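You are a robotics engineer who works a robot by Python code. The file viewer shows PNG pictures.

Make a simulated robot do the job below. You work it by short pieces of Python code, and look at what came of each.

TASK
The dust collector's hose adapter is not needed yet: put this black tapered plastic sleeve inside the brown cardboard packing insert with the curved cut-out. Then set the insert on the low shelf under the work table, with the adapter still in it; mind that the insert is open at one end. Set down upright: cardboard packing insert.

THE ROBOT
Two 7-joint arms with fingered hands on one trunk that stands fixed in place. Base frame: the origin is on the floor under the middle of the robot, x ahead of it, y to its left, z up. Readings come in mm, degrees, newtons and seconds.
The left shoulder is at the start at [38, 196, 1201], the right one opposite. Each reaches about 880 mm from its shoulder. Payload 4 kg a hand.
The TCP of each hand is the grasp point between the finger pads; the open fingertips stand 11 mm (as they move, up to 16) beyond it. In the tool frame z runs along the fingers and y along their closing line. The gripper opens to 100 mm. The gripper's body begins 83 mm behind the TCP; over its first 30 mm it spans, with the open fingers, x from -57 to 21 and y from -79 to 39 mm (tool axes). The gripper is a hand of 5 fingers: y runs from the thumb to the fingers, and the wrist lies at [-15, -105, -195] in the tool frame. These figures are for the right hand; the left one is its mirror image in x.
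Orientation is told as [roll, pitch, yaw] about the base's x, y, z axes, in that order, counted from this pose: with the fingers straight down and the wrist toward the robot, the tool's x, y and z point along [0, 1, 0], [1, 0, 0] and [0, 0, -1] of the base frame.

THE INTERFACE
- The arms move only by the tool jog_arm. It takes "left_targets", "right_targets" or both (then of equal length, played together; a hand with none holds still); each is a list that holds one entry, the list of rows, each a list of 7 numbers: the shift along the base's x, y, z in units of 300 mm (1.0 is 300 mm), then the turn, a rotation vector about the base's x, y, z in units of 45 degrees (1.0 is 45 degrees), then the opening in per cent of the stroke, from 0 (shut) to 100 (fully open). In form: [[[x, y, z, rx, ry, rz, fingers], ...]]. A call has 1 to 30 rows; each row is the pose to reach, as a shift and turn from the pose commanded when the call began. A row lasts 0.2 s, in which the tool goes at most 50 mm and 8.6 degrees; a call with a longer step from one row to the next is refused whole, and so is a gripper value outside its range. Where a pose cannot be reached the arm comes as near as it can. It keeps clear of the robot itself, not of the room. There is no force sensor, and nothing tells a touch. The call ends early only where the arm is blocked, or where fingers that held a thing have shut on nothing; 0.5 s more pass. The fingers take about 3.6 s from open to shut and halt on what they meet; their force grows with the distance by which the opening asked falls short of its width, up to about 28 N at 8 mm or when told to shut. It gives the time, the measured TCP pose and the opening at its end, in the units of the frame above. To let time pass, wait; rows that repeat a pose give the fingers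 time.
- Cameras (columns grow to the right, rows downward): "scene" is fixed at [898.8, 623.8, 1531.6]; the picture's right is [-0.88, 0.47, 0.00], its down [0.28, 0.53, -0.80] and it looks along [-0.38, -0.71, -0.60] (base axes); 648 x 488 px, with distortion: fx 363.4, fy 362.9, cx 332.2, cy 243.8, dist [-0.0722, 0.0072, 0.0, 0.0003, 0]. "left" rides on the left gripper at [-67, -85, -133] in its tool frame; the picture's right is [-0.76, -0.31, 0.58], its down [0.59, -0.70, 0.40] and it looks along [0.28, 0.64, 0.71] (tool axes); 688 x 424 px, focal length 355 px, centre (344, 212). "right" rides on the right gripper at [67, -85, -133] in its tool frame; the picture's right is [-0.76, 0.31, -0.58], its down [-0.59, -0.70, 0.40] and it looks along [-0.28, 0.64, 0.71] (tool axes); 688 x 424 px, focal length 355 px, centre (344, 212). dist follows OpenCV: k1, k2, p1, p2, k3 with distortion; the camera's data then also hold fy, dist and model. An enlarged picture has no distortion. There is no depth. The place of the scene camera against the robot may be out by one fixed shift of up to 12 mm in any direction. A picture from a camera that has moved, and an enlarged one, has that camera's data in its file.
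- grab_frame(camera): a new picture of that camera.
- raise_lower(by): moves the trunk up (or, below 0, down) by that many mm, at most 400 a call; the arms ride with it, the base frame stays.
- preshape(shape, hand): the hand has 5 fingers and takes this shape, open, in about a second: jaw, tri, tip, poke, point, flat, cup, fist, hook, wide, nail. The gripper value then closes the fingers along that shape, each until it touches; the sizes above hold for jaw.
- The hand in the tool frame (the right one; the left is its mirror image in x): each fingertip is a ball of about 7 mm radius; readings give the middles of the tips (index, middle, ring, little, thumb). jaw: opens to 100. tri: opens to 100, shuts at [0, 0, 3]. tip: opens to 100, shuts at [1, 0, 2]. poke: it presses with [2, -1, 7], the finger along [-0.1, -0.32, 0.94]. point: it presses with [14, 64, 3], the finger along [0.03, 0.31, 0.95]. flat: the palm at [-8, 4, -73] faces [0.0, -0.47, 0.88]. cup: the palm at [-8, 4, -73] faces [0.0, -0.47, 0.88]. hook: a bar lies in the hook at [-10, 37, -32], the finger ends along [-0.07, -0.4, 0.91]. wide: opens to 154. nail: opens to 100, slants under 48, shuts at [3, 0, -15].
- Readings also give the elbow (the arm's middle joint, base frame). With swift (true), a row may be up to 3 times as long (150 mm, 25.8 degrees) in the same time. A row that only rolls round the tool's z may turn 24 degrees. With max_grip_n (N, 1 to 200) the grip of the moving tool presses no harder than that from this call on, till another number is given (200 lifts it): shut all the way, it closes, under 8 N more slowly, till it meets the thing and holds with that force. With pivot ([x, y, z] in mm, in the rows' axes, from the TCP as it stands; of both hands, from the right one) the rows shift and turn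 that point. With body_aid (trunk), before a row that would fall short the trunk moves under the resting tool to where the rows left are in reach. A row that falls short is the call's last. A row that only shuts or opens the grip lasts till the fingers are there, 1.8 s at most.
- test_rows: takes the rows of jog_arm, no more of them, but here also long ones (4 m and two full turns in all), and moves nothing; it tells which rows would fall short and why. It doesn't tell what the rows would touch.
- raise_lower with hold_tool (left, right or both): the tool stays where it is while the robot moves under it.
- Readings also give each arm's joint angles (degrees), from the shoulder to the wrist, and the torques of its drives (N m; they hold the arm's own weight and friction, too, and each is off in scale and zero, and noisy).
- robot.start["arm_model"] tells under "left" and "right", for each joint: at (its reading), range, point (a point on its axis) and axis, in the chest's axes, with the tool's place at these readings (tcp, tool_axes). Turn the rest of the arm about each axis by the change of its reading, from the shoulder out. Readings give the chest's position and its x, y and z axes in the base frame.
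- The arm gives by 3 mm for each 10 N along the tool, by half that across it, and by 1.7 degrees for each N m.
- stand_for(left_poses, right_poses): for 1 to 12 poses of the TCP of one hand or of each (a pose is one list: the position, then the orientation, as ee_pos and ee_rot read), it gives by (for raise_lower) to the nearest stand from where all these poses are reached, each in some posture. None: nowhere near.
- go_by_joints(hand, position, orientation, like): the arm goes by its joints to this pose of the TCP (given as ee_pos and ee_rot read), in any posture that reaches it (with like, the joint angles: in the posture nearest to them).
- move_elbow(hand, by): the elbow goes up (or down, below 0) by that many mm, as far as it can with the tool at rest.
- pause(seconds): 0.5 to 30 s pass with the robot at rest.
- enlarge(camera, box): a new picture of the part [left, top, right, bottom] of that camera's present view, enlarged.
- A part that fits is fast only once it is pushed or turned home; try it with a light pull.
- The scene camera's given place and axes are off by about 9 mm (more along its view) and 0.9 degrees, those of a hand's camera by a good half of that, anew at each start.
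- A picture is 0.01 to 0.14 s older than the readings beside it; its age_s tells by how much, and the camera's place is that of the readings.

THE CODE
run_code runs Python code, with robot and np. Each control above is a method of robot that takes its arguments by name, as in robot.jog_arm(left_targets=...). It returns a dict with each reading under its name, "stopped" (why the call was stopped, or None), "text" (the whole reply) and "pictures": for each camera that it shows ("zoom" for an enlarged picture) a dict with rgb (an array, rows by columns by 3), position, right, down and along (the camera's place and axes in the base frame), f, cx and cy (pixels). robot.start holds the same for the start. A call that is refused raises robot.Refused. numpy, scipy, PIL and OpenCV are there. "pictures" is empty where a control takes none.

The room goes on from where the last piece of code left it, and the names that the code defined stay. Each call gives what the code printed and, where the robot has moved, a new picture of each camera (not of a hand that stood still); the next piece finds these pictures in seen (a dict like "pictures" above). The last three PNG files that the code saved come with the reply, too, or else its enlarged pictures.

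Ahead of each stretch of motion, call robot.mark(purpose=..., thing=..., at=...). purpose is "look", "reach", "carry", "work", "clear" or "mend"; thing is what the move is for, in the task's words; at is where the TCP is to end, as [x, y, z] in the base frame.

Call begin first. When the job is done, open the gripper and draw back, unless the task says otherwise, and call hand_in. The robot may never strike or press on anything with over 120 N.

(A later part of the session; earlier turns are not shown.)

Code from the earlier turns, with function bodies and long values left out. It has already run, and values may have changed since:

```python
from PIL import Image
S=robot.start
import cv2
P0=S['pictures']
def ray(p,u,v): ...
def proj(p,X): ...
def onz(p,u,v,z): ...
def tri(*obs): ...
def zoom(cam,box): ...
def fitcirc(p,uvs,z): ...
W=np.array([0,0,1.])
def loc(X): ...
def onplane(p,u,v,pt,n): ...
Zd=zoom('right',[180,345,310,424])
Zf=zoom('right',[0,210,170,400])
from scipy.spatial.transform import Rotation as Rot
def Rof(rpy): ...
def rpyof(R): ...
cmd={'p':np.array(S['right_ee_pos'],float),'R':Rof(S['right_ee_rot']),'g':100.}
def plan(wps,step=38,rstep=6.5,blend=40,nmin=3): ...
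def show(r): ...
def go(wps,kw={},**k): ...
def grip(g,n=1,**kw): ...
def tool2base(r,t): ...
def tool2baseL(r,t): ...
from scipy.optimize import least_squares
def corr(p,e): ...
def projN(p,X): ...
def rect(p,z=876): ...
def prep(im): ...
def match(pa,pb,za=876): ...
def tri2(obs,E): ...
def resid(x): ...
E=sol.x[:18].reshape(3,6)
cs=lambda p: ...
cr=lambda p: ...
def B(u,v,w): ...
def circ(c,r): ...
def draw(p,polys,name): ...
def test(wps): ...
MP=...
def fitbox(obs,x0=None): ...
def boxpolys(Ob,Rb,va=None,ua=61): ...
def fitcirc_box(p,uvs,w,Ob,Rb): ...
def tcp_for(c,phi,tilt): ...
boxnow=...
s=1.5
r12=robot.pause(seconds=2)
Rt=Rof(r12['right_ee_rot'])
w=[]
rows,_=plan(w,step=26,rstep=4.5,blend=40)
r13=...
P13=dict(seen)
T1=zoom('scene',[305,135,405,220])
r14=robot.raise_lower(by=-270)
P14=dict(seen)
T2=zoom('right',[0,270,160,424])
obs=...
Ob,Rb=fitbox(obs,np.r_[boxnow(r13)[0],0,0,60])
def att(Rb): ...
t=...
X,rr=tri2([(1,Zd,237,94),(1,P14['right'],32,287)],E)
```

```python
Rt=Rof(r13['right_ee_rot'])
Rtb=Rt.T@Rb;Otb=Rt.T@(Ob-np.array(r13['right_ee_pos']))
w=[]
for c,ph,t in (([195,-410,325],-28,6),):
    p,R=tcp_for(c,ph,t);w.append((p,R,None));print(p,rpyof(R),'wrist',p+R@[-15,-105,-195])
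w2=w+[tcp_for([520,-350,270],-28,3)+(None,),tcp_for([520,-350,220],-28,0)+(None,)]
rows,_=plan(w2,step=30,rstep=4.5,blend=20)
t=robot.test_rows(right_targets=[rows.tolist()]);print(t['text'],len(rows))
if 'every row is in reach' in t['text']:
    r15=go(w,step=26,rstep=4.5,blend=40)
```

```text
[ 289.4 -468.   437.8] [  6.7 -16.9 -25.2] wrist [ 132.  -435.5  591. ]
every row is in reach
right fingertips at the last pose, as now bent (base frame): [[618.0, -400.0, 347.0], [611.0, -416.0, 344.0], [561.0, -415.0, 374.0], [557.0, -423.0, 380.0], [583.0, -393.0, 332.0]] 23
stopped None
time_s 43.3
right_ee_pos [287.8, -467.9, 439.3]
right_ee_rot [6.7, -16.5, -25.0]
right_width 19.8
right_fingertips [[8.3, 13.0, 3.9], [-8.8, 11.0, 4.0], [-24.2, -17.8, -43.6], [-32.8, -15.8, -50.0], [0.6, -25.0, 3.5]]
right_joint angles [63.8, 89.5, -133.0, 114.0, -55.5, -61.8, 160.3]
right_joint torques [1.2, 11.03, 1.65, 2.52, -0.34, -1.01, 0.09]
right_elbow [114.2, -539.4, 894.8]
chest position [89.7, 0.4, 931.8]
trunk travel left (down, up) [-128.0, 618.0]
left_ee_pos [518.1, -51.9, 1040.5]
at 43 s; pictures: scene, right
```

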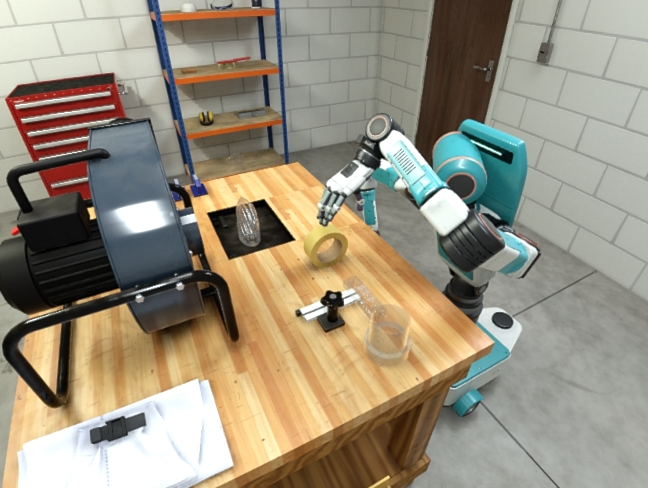

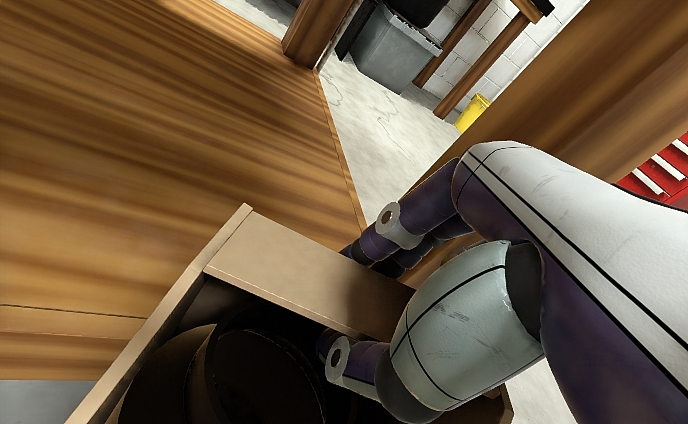

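```python
P15=dict(seen)
V1=zoom('right',[0,280,170,400])
for z in (215,225,235,245):
    print(z,'front seam x: r0',onz(cr(Zf),0,165,z)[:2],onz(cr(Zd),150,253,z)[:2],'r14',onz(cr(T2),0,291,z)[:2],onz(cr(T2),145,247,z)[:2],'r15',onz(cr(P15['right']),0,304,z)[:2],onz(cr(P15['right']),146,318,z)[:2],
      '| side r14',onz(cr(P14['right']),22,0,z)[:2],onz(cr(P14['right']),69,128,z)[:2],'r15',onz(cr(P15['right']),361,232,z)[:2],'r0',onz(cr(Zd),285,326,z)[:2])
AM=S['arm_model']['right']
ax=np.array(AM['axis']);pt=np.array(AM['point']);q0=np.array(AM['at']);lim=np.array(AM['range'])
def chest(r): return np.array(r['chest position']),np.array(r['chest axes']).T
cp,cR=chest(S);el0=cR.T@(np.array(S['right_elbow'])-cp)
def fk(q,r):
    cp,cR=chest(r);R=np.eye(3);t=np.zeros(3)
    for i in range(7):
        if i==3: el=R@el0+t
        Ri=Rot.from_rotvec(ax[i]/np.linalg.norm(ax[i])*np.radians(q[i]-q0[i])).as_matrix()
        t=t+R@(pt[i]-Ri@pt[i]);R=R@Ri
    return cp+cR@(R@np.array(AM['tcp'])+t),cR@R@np.array(AM['tool_axes']).T,cp+cR@el
q=np.array(r15['right_joint angles']);p,R,el=fk(q,r15);print(p,rpyof(R),el)
def ik(p,R,q,r,ex=None):
    def f(x):
        a,b,e=fk(x,r);return np.r_[a-p,Rot.from_matrix(b@R.T).as_rotvec(degrees=True)*5,0.02*(x-q),0 if ex is None else 0.05*(e[0]-ex)]
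    s=least_squares(f,np.clip(q,lim[:,0]+.1,lim[:,1]-.1),bounds=(lim[:,0],lim[:,1]));return s.x,np.abs(s.fun[:6]).max()
for cF,phF in (([520,-350,228],-28),([515,-380,228],-50),([505,-380,228],-70),([515,-300,228],-50)):
    qq=q.copy();print(cF,phF)
    for a in np.linspace(0,1,9)[1:]:
        c=(1-a)*np.array([195,-410,325])+a*np.array(cF)
        qq,e=ik(*tcp_for(c,-28+a*(phF+28),6*(1-a)),qq,r15)
        if a in (.5,1): print(a,qq,round(e,1),fk(qq,r15)[2])
    for ex in (150,200,250,300,400):
        q2,e=ik(*tcp_for(cF,phF,0),qq,r15,ex);print('   ',q2,round(e,1),fk(q2,r15)[2])
```

```text
215 front seam x: r0 [383.9 -44.1] [ 381.4 -624.5] r14 [ 388.  -583.4] [ 387.4 -622.4] r15 [ 389.6 -309.5] [ 388.7 -410.6] | side r14 [1125.5 -721.2] [ 752.  -715.7] r15 [ 583.3 -718.8] r0 [ 379.7 -712. ]
225 front seam x: r0 [382.4 -46.5] [ 379.9 -622. ] r14 [ 384.1 -582.2] [ 383.5 -620.4] r15 [ 384.2 -311.1] [ 383.3 -409.1] | side r14 [1105.2 -717. ] [ 740.  -711.6] r15 [ 572.1 -708.1] r0 [ 378.2 -708.7]
235 front seam x: r0 [381. -49.] [ 378.5 -619.4] r14 [ 380.2 -581. ] [ 379.7 -618.3] r15 [ 378.7 -312.6] [ 377.9 -407.6] | side r14 [1085.  -712.7] [ 728.1 -707.4] r15 [ 560.9 -697.4] r0 [ 376.8 -705.4]
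245 front seam x: r0 [379.5 -51.4] [ 377.  -616.8] r14 [ 376.3 -579.9] [ 375.8 -616.3] r15 [ 373.3 -314.1] [ 372.5 -406.1] | side r14 [1064.8 -708.5] [ 716.1 -703.3] r15 [ 549.6 -686.7] r0 [ 375.4 -702. ]
[ 286.5 -467.2  438.7] [  6.6 -16.4 -25. ] [ 111.7 -538.1  896.3]
[520, -350, 228] -28
0.5 [  70.1   70.4 -125.7  100.3  -37.   -58.8  153.3] 0.0 [ 206.6 -511.   830.7]
1.0 [  71.3   48.4 -120.5   71.9  -26.3  -49.2  153.1] 0.0 [ 298.1 -436.   769.8]
    [ 25.4  41.4 -36.5  71.9 -36.4 -29.3 104.8] 0.0 [ 168.1 -409.2  663.5]
    [ 39.4  49.4 -65.1  71.9 -35.4 -37.4 124.9] 0.0 [ 209.9 -439.2  705.7]
    [ 56.3  51.4 -94.2  71.9 -31.5 -43.9 140. ] 0.0 [ 254.4 -446.   741.3]
    [  71.8   48.2 -121.5   71.9  -26.   -49.4  153.6] 0.0 [ 299.9 -435.2  770.8]
    [  83.5   39.9 -147.    71.9  -18.6  -54.3  168.6] 0.0 [ 348.1 -404.1  794.5]
[515, -380, 228] -50
0.5 [  69.1   70.9 -125.   100.7  -28.8  -64.1  155. ] 0.0 [ 203.1 -512.   830.7]
1.0 [  69.6   49.1 -117.6   72.9   -7.8  -60.7  151.4] 0.0 [ 292.3 -438.6  766.9]
    [ 24.9  41.6 -36.8  72.9 -30.6 -48.8 111.4] 0.0 [ 165.7 -410.   663.6]
    [ 39.3  49.7 -65.8  72.9 -22.4 -55.1 127.3] 0.0 [ 208.9 -440.2  706.5]
    [ 56.3  51.6 -94.6  72.9 -14.6 -58.8 140.5] 0.0 [ 253.8 -446.7  741.7]
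    [  71.8   48.3 -121.6   72.9   -6.6  -60.9  153.4] 0.0 [ 299.4 -435.8  771. ]
    [  83.6   39.9 -147.    72.9    2.8  -61.3  168. ] 0.0 [ 348.  -404.4  794.9]
[505, -380, 228] -70
0.5 [  67.8   70.4 -124.   102.5  -20.8  -70.9  156.6] 0.0 [ 203.6 -510.7  826.9]
1.0 [  67.5   47.9 -113.3   74.9    7.1  -74.3  152.7] 0.0 [ 292.  -432.8  758.1]
    [ 24.5  38.8 -35.9  74.9 -26.2 -68.4 116.5] 0.0 [ 164.9 -397.2  653.5]
    [ 38.1  47.3 -63.5  74.9 -13.3 -73.2 130.6] 0.0 [ 208.5 -430.4  695.8]
    [ 54.4  49.8 -91.1  74.9  -2.  -74.8 142.8] 0.0 [ 253.7 -439.2  731.8]
    [  69.8   47.2 -117.4   74.9    8.9  -74.1  154.6] 0.0 [ 299.4 -430.3  762.8]
    [  84.1   37.5 -147.    74.9   23.2  -69.8  170.1] 0.0 [ 357.1 -392.7  793.7]
[515, -300, 228] -50
0.5 [  68.3   67.8 -124.2  104.6  -26.2  -70.1  152. ] 0.0 [ 215.  -504.4  818.9]
1.0 [  68.6   43.9 -115.    78.6   -5.1  -71.   147.6] 0.0 [ 306.9 -415.3  751.3]
    [ 23.9  34.7 -36.7  78.6 -33.9 -57.6 107.5] 0.0 [ 163.5 -376.5  639. ]
    [ 36.6  43.2 -61.8  78.6 -24.5 -64.5 121.5] 0.0 [ 208.2 -412.2  678.5]
    [ 51.7  46.3 -87.1  78.6 -15.5 -68.6 133.8] 0.0 [ 254.3 -423.9  714.4]
    [  66.7   44.5 -111.7   78.6   -6.4  -70.8  145.9] 0.0 [ 300.5 -417.5  747. ]
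    [  84.7   32.9 -147.    78.6    9.4  -70.3  166.6] 0.0 [ 372.2 -369.4  790.4]
at 43 s; pictures: 105_zoom.png
```

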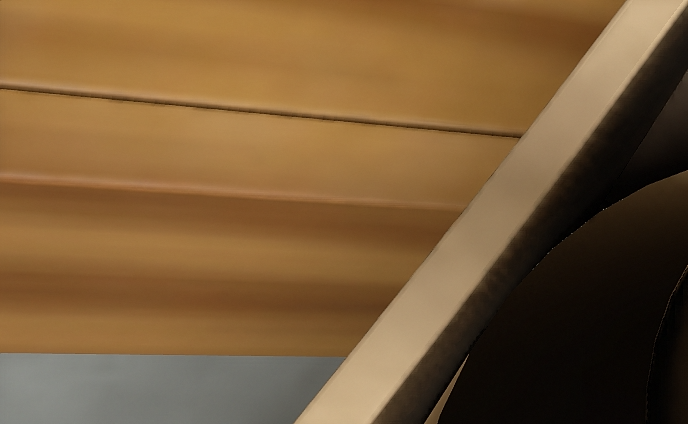

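```python
p,R,el=fk(q,r15)
qq=q.copy()
for ex in (160,200,80,40,0,-40,-80,-110):
    if ex==80: qq=q.copy()
    for _ in range(4): qq,e=ik(p,R,qq,r15,ex)
    q2=qq.copy();els=[]
    for a in np.linspace(0,1,9)[1:]:
        c=(1-a)*np.array([195,-410,325])+a*np.array([520,-370,228])
        q2,e2=ik(*tcp_for(c,-28-a*12,6*(1-a)),q2,r15)
    print(ex,qq,round(e,1),fk(qq,r15)[2],'-> end',q2,fk(q2,r15)[2])
```

```text
160 [  77.6   89.3 -147.   114.   -55.4  -62.1  160.5] 0.2 [ 113.3 -538.1  896.1] -> end [  76.4   46.  -130.6   71.9  -12.5  -56.1  158. ] [ 315.8 -427.8  780.1]
200 [  77.6   89.2 -147.   114.   -55.4  -62.2  160.5] 0.3 [ 113.6 -538.   896. ] -> end [  76.4   46.  -130.6   71.9  -12.5  -56.1  158. ] [ 315.8 -427.8  780.1]
80 [  45.5   89.6 -114.6  114.   -55.6  -61.6  160.2] 0.0 [ 110.7 -538.1  896.3] -> end [  60.7   51.1 -101.8   71.9  -20.2  -52.5  143.3] [ 266.  -445.4  750.2]
40 [ 14.2  89.6 -83.2 114.  -55.6 -61.5 160. ] 0.0 [ 109.6 -538.1  896.1] -> end [ 43.2  50.5 -71.9  71.9 -26.7 -47.8 129. ] [ 219.6 -443.2  715.1]
0 [-60.5  69.6   6.5 114.  -59.1 -43.  145.2] 0.0 [   0.  -517.7  874.3] -> end [ 22.9  38.7 -29.9  71.9 -34.2 -37.4 103.4] [ 159.  -398.3  653.1]
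-40 [-57.6  61.2  10.  114.  -58.5 -35.2 137.7] 0.0 [ -40.  -498.   857.5] -> end [ 22.1  37.5 -27.6  71.9 -34.5 -36.6 101.5] [ 156.2 -393.7  649.2]
-80 [-53.8  51.5  14.1 114.  -54.8 -26.3 126.3] 0.0 [ -80.  -467.6  833. ] -> end [ 21.   35.6 -23.7  71.9 -34.9 -35.3  98.2] [ 151.7 -385.4  642.8]
-110 [-49.9  42.2  18.3 114.  -44.3 -18.3 108.5] 0.0 [-110.  -432.   805.4] -> end [ 19.3  31.9 -17.   71.9 -35.3 -32.8  92. ] [ 145.1 -369.1  631.7]
at 43 s; pictures: none, as the robot has not moved
```

```python
w=[tcp_for([375,-388,285],-34,5)+(None,)]
r16=go(w,step=26,rstep=4.5)
```

```text
stopped None
time_s 45.5
right_ee_pos [459.4, -453.7, 399.1]
right_ee_rot [6.9, -17.6, -31.2]
right_width 19.9
right_fingertips [[8.3, 13.0, 3.9], [-8.8, 11.0, 4.0], [-24.2, -17.8, -43.6], [-32.8, -15.8, -50.0], [0.6, -25.0, 3.5]]
right_joint angles [64.7, 72.4, -114.3, 100.0, -29.2, -55.3, 148.0]
right_joint torques [7.48, 9.56, 4.62, 1.93, -0.46, -0.98, 0.01]
right_elbow [195.1, -513.5, 828.1]
chest position [89.8, 0.4, 931.8]
trunk travel left (down, up) [-129.0, 618.0]
left_ee_pos [518.2, -51.9, 1040.4]
at 46 s; pictures: scene, right
```

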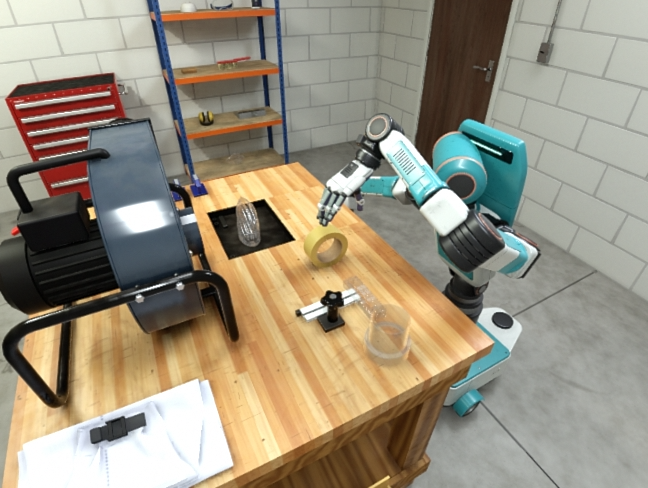

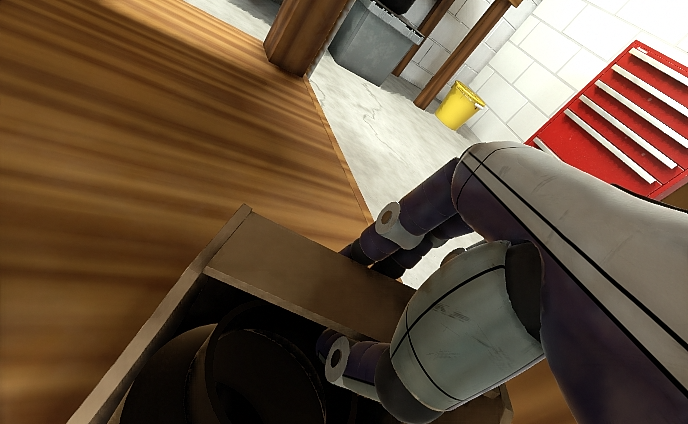

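```python
P16=dict(seen)
def patch(p,z,xr,yr):
    gx,gy=np.meshgrid(np.arange(*xr,1.),np.arange(*yr,1.));X=np.stack([gx,gy,np.full(gx.shape,float(z))],-1)
    uv=projN(p,X).astype(np.float32)
    g=cv2.remap(np.log(p['rgb'].astype(np.float32).sum(2)+10),uv[...,0],uv[...,1],cv2.INTER_LINEAR,borderMode=cv2.BORDER_REPLICATE)
    m=(uv[...,0]>8)&(uv[...,1]>5)&(uv[...,1]<415)&((uv[...,1]<185)|(uv[...,0]+0.81*(uv[...,1]-203)<225))&(uv[...,0]<330)
    return cv2.GaussianBlur(g,(0,0),1.5)-cv2.GaussianBlur(g,(0,0),10),m
out=[]
for z in range(208,250,2):
    a,ma=patch(cr(P15['right']),z,(400,760),(-480,-200));b,mb=patch(cr(P16['right']),z,(400,760),(-480,-200));m=ma&mb
    out.append((z,round(float(np.corrcoef(a[m],b[m])[0,1]),2)))
print(out)
for z in (220,225,230,235): print(z,onz(cr(P16['right']),368,226,z),onz(cr(P15['right']),361,232,z))
r17=robot.move_elbow(hand='right',by=-70);show(r17)
```

```text
[(208, 0.04), (210, 0.19), (212, 0.33), (214, 0.46), (216, 0.59), (218, 0.72), (220, 0.82), (222, 0.89), (224, 0.93), (226, 0.93), (228, 0.89), (230, 0.81), (232, 0.7), (234, 0.57), (236, 0.45), (238, 0.33), (240, 0.19), (242, 0.04), (244, -0.12), (246, -0.23), (248, -0.32)]
220 [ 710.7 -719.3  220. ] [ 577.7 -713.5  220. ]
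225 [ 705.1 -712.7  225. ] [ 572.1 -708.1  225. ]
230 [ 699.6 -706.1  230. ] [ 566.5 -702.7  230. ]
235 [ 694.  -699.5  235. ] [ 560.9 -697.4  235. ]
stopped None
time_s 47.9
right_ee_pos [458.9, -453.9, 399.4]
right_ee_rot [6.8, -17.6, -31.3]
right_width 19.9
right_fingertips [[8.3, 13.0, 3.9], [-8.8, 11.0, 4.0], [-24.2, -17.8, -43.6], [-32.8, -15.8, -50.0], [0.6, -25.0, 3.5]]
right_joint angles [0.3, 64.1, -31.3, 99.8, -29.4, -42.3, 118.2]
right_joint torques [4.89, 12.25, 6.22, 3.87, -0.63, -0.47, 0.1]
right_elbow [85.2, -498.5, 763.3]
chest position [89.3, 0.4, 932.5]
trunk travel left (down, up) [-129.0, 618.0]
left_ee_pos [517.9, -51.9, 1040.7]
at 48 s; pictures: scene
```

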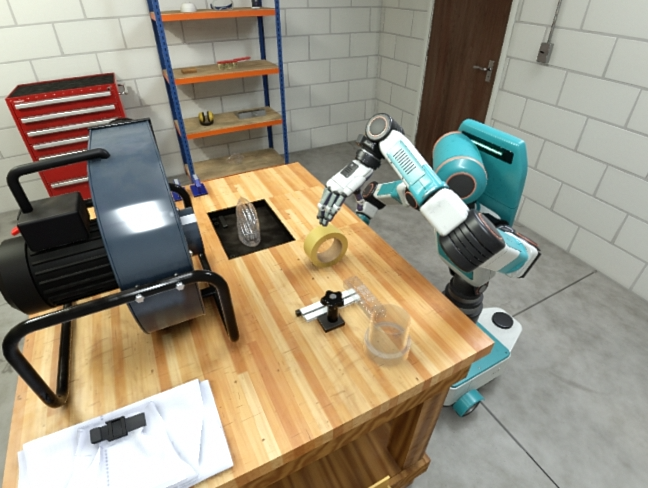

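```python
pf_,Rf_=tcp_for([535,-375,225],-38,0)
robot.mark(purpose='carry',thing='cardboard packing insert with the adapter, to the low shelf',at=[float(x) for x in pf_])
w=[tcp_for([520,-376,262],-38,2.5)+(None,),tcp_for([535,-375,237],-38,0.5)+(None,)]
rows,_=plan(w,step=24,rstep=4.5,blend=20)
t=robot.test_rows(right_targets=[rows.tolist()]);print(t['text'],len(rows))
if 'every row is in reach' in t['text']:
    r18=go(w,step=24,rstep=4.5,blend=20)
```

```text
every row is in reach
right fingertips at the last pose, as now bent (base frame): [[624.0, -442.0, 363.0], [614.0, -456.0, 360.0], [565.0, -447.0, 391.0], [560.0, -455.0, 397.0], [590.0, -429.0, 348.0]] 9
stopped None
time_s 50.2
right_ee_pos [608.4, -440.8, 361.0]
right_ee_rot [6.3, -22.4, -35.1]
right_width 19.9
right_fingertips [[8.3, 13.0, 3.9], [-8.8, 11.0, 4.0], [-23.9, -17.7, -42.0], [-32.8, -15.8, -50.0], [0.6, -25.0, 3.5]]
right_joint angles [27.8, 41.8, -36.5, 70.5, -30.1, -36.4, 104.4]
right_joint torques [9.73, 10.79, 5.97, 5.57, -0.58, -0.22, 0.1]
right_elbow [180.0, -412.3, 666.5]
chest position [89.6, 0.3, 932.2]
trunk travel left (down, up) [-129.0, 618.0]
left_ee_pos [519.2, -51.5, 1040.2]
at 50 s; pictures: scene, right
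```

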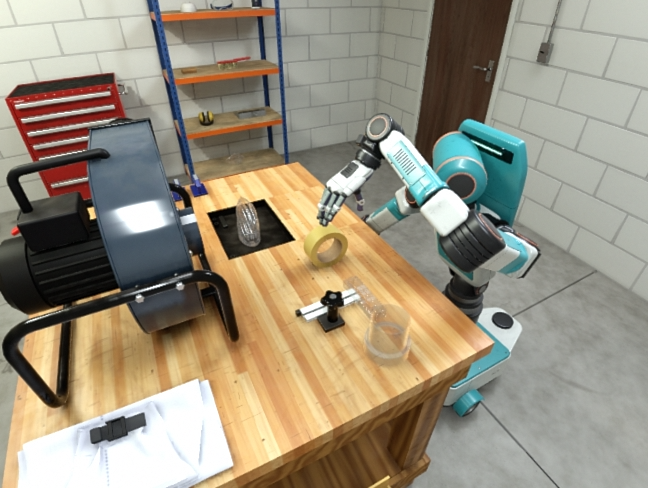

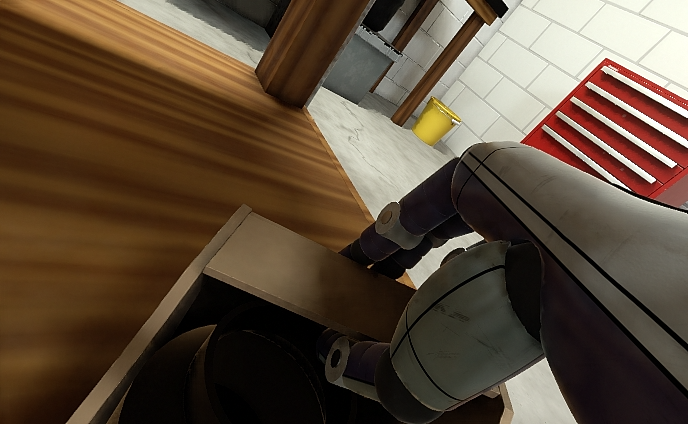

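```python
P18=dict(seen)
out=[]
for z in range(214,240,2):
    a,ma=patch(cr(P18['right']),z,(540,900),(-480,-200));b,mb=patch(cr(P16['right']),z,(540,900),(-480,-200));m=ma&mb
    out.append((z,round(float(np.corrcoef(a[m],b[m])[0,1]),2)))
print(out)
W1=zoom('right',[180,180,440,424])
r19=go([tcp_for([535,-375,224],-38,0)+(None,)],step=5)
W2=zoom('right',[180,180,440,424])
def gam(p,g=.55): return (255*(p['rgb']/255.)**g).astype(np.uint8)
Image.fromarray(np.vstack([gam(W1),gam(W2)])).save('a.png')
```

```text
[(214, 0.54), (216, 0.61), (218, 0.67), (220, 0.72), (222, 0.77), (224, 0.79), (226, 0.81), (228, 0.81), (230, 0.79), (232, 0.76), (234, 0.73), (236, 0.68), (238, 0.62)]
stopped None
time_s 51.4
right_ee_pos [607.0, -442.9, 353.3]
right_ee_rot [6.1, -22.6, -35.0]
right_width 19.9
right_fingertips [[8.3, 13.0, 3.9], [-8.8, 11.0, 4.0], [-23.6, -16.8, -43.6], [-32.8, -17.2, -51.5], [-0.4, -24.2, 3.3]]
right_joint angles [27.8, 40.6, -36.1, 68.5, -32.4, -35.4, 105.5]
right_joint torques [6.7, 8.15, 2.86, 2.88, 0.25, 0.18, 0.02]
right_elbow [181.8, -403.6, 665.5]
chest position [89.1, 0.8, 932.4]
trunk travel left (down, up) [-129.0, 618.0]
left_ee_pos [517.1, -50.6, 1040.1]
at 51 s; pictures: scene, right, a.png
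```

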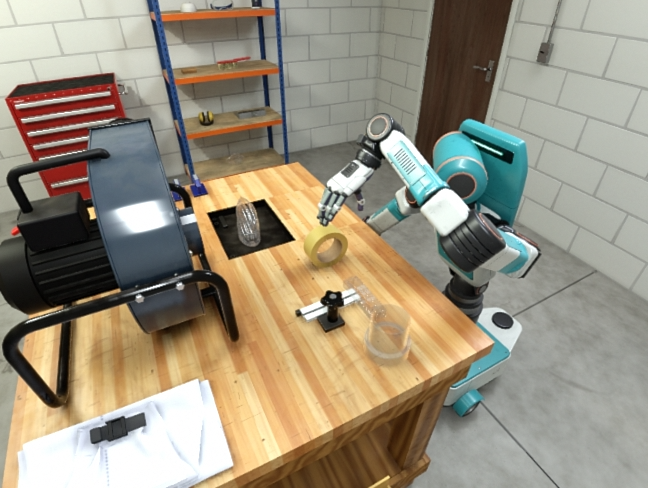

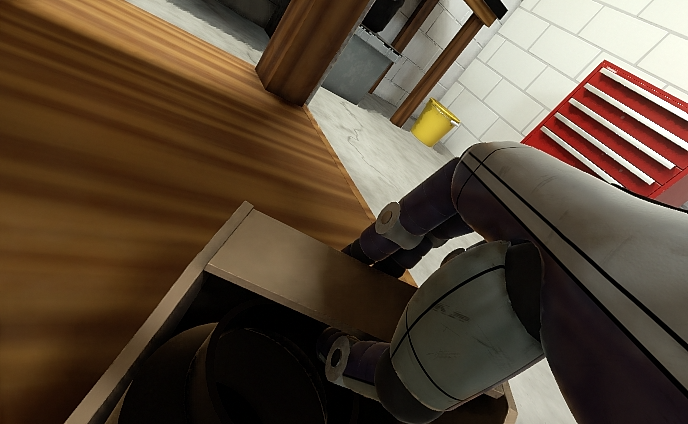

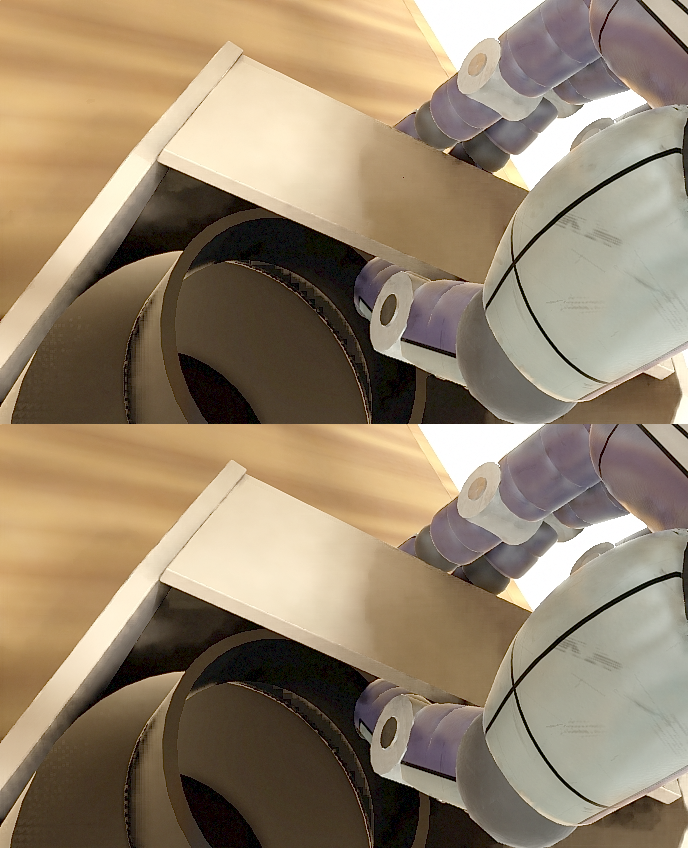

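```python
Vn=np.array([np.cos(np.radians(-38)),np.sin(np.radians(-38)),0])
robot.mark(purpose='clear',thing='cardboard packing insert',at=[300,-400,470])
r20=robot.jog_arm(right_targets=[[[0,0,5.5/300,0,0,0,24],[0,0,5.5/300,0,0,0,66]]]);show(r20)
cmd['p']=cmd['p']+[0,0,5.5];cmd['g']=66
W3=zoom('right',[180,180,440,424])
Image.fromarray(gam(W3)).save('a.png')
```

```text
stopped None
time_s 53.3
right_ee_pos [607.0, -440.6, 354.5]
right_ee_rot [6.1, -22.6, -34.9]
right_width 69.7
right_fingertips [[9.8, 40.0, 4.1], [-9.4, 40.0, 4.9], [-24.1, -16.3, -41.9], [-34.0, -15.8, -49.6], [0.1, -43.0, 3.4]]
right_joint angles [27.3, 40.9, -35.8, 69.4, -32.3, -36.0, 105.4]
right_joint torques [7.79, 10.51, 4.81, 3.95, -0.22, -0.44, -0.08]
right_elbow [180.8, -412.4, 663.8]
chest position [89.2, 0.8, 932.2]
trunk travel left (down, up) [-129.0, 618.0]
left_ee_pos [517.6, -51.1, 1041.6]
at 53 s; pictures: scene, right, a.png
```

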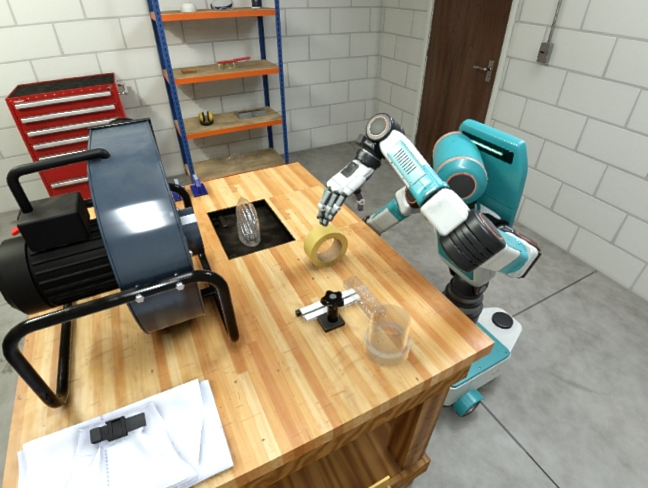

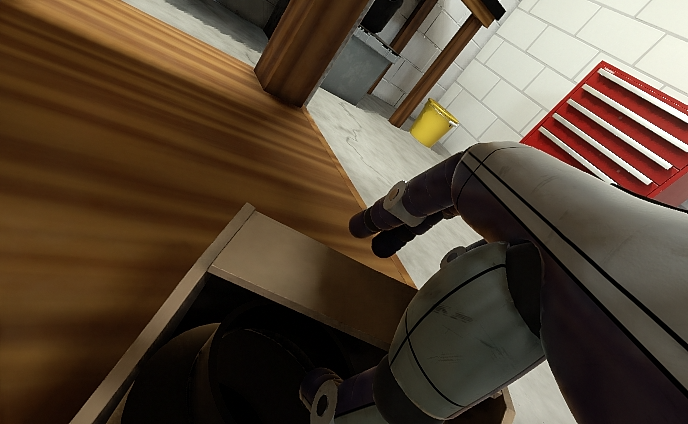

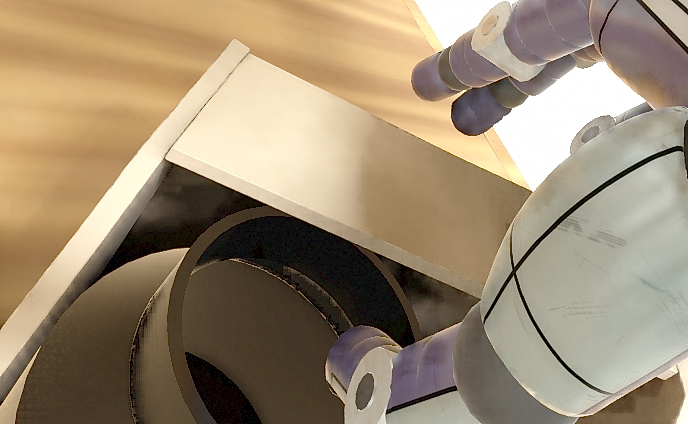

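```python
p0=cmd['p'].copy()
w=[(p0-9*Vn+9*W,None,None),(p0-24*Vn+22*W,None,None),(p0-45*Vn+60*W,None,None),(p0-120*Vn+95*W,None,75),([290,-450,470],[0,-8,-15],100)]
ra,ea=plan(w[:3],step=11,blend=4)
# one flowing call: slow out from under the strip, then on at carrying speed
P=[p0-3*Vn+3*W,p0-9*Vn+9*W,p0-17*Vn+16*W,p0-25*Vn+24*W,p0-33*Vn+38*W,p0-45*Vn+58*W,p0-66*Vn+79*W,p0-98*Vn+93*W]
pe=np.array([290,-450,470.]);ps=P[-1];pc=ps-70*Vn+15*W
rv=Rot.from_matrix(Rof([0,-8,-15])@cmd['R'].T).as_rotvec(degrees=True)
rows=[list((p-p0)/300)+[0,0,0,66] for p in P]
for t in (.21,.39,.55,.69,.81,.91,.97,1):
    p=(1-t)**2*ps+2*t*(1-t)*pc+t*t*pe
    rows.append(list((p-p0)/300)+list(rv*t/45)+[66+34*t])
rows=[[float(x) for x in r] for r in rows]
t=robot.test_rows(right_targets=[rows]);print(t['text'])
if 'every row is in reach' in t['text']:
    robot.mark(purpose='clear',thing='cardboard packing insert',at=[290,-450,470])
    r21=robot.jog_arm(right_targets=[rows]);show(r21)
    cmd.update(p=pe,R=Rof([0,-8,-15]),g=100)
```

```text
every row is in reach
right fingertips at the last pose, as now bent (base frame): [[330.0, -452.0, 472.0], [326.0, -469.0, 472.0], [261.0, -468.0, 510.0], [259.0, -477.0, 517.0], [248.0, -439.0, 462.0]]
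stopped None
time_s 57.1
right_ee_pos [289.4, -450.7, 472.3]
right_ee_rot [0.2, -8.0, -15.1]
right_width 100.1
right_fingertips [[9.3, 56.2, -0.4], [-8.8, 56.1, 4.5], [-24.6, -16.7, -41.2], [-31.9, -16.3, -49.1], [-0.6, -58.0, 3.1]]
right_joint angles [-21.2, 101.5, -47.4, 123.6, -47.5, -55.9, 150.9]
right_joint torques [3.06, 11.03, 1.6, 2.11, -0.19, -0.73, -0.02]
right_elbow [155.9, -536.8, 950.8]
chest position [89.6, 0.4, 932.0]
trunk travel left (down, up) [-129.0, 618.0]
left_ee_pos [517.7, -51.3, 1041.2]
at 57 s; pictures: scene, right
```

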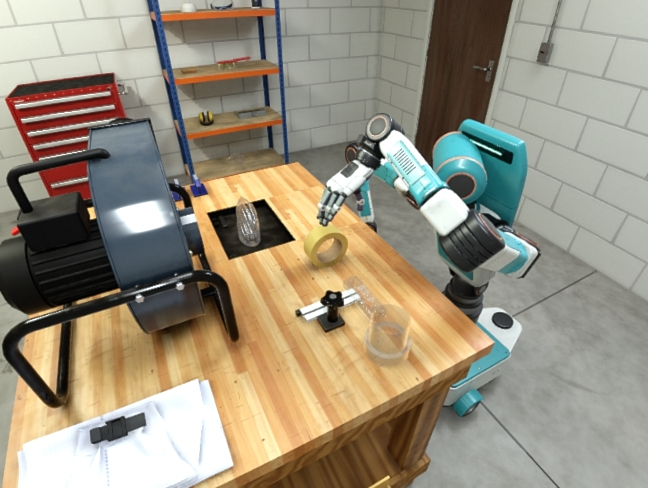

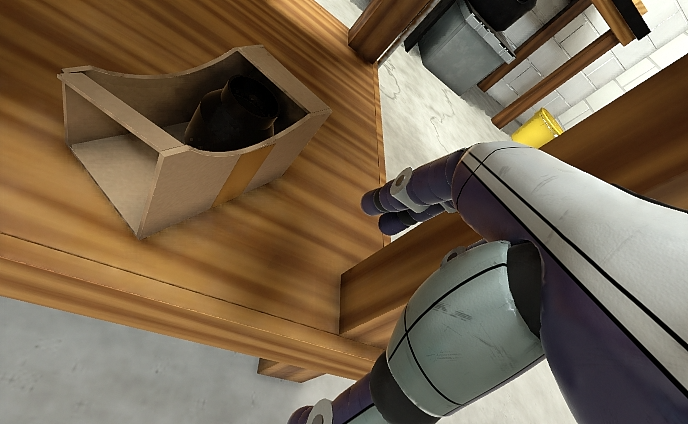

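```python
pp=cr(seen['right'])
obs=[(pp,'nbf',140,240,1),(pp,'fbf',67,146,1),(pp,'ntf',164,154,1),(pp,'ftf',57,75,1),(pp,'ntb',332,111,1),(pp,'ftb',262,44,1),(pp,'ncut',191,148,1)]
Ob,Rb=fitbox(obs,np.r_[410,-360,228,0,0,82]);att(Rb)
for k in ('nbf','fbf','nbb','fbb'): print(k,Ob+Rb@np.array(MP[k]))
X1=zoom('right',[40,30,350,250]);Image.fromarray(gam(X1,.7)).save('a.png')
```

```text
rms 1.18 rotvec [-0.6  1.1 82. ] in box axes [-1.1 -0.7 82. ]
tilt open end up -0.4 roll -1.1 phi -38.0
nbf [ 414.1 -366.1  231.5]
fbf [ 490.1 -268.2  229.1]
nbb [ 586.6 -501.1  232.9]
fbb [ 663.  -403.4  230.5]
at 57 s; pictures: a.png
```

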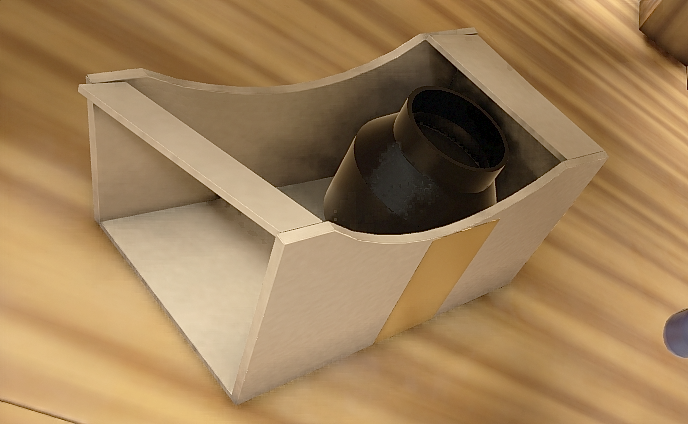

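Request:
hand_in()

```text
Handed in.
```

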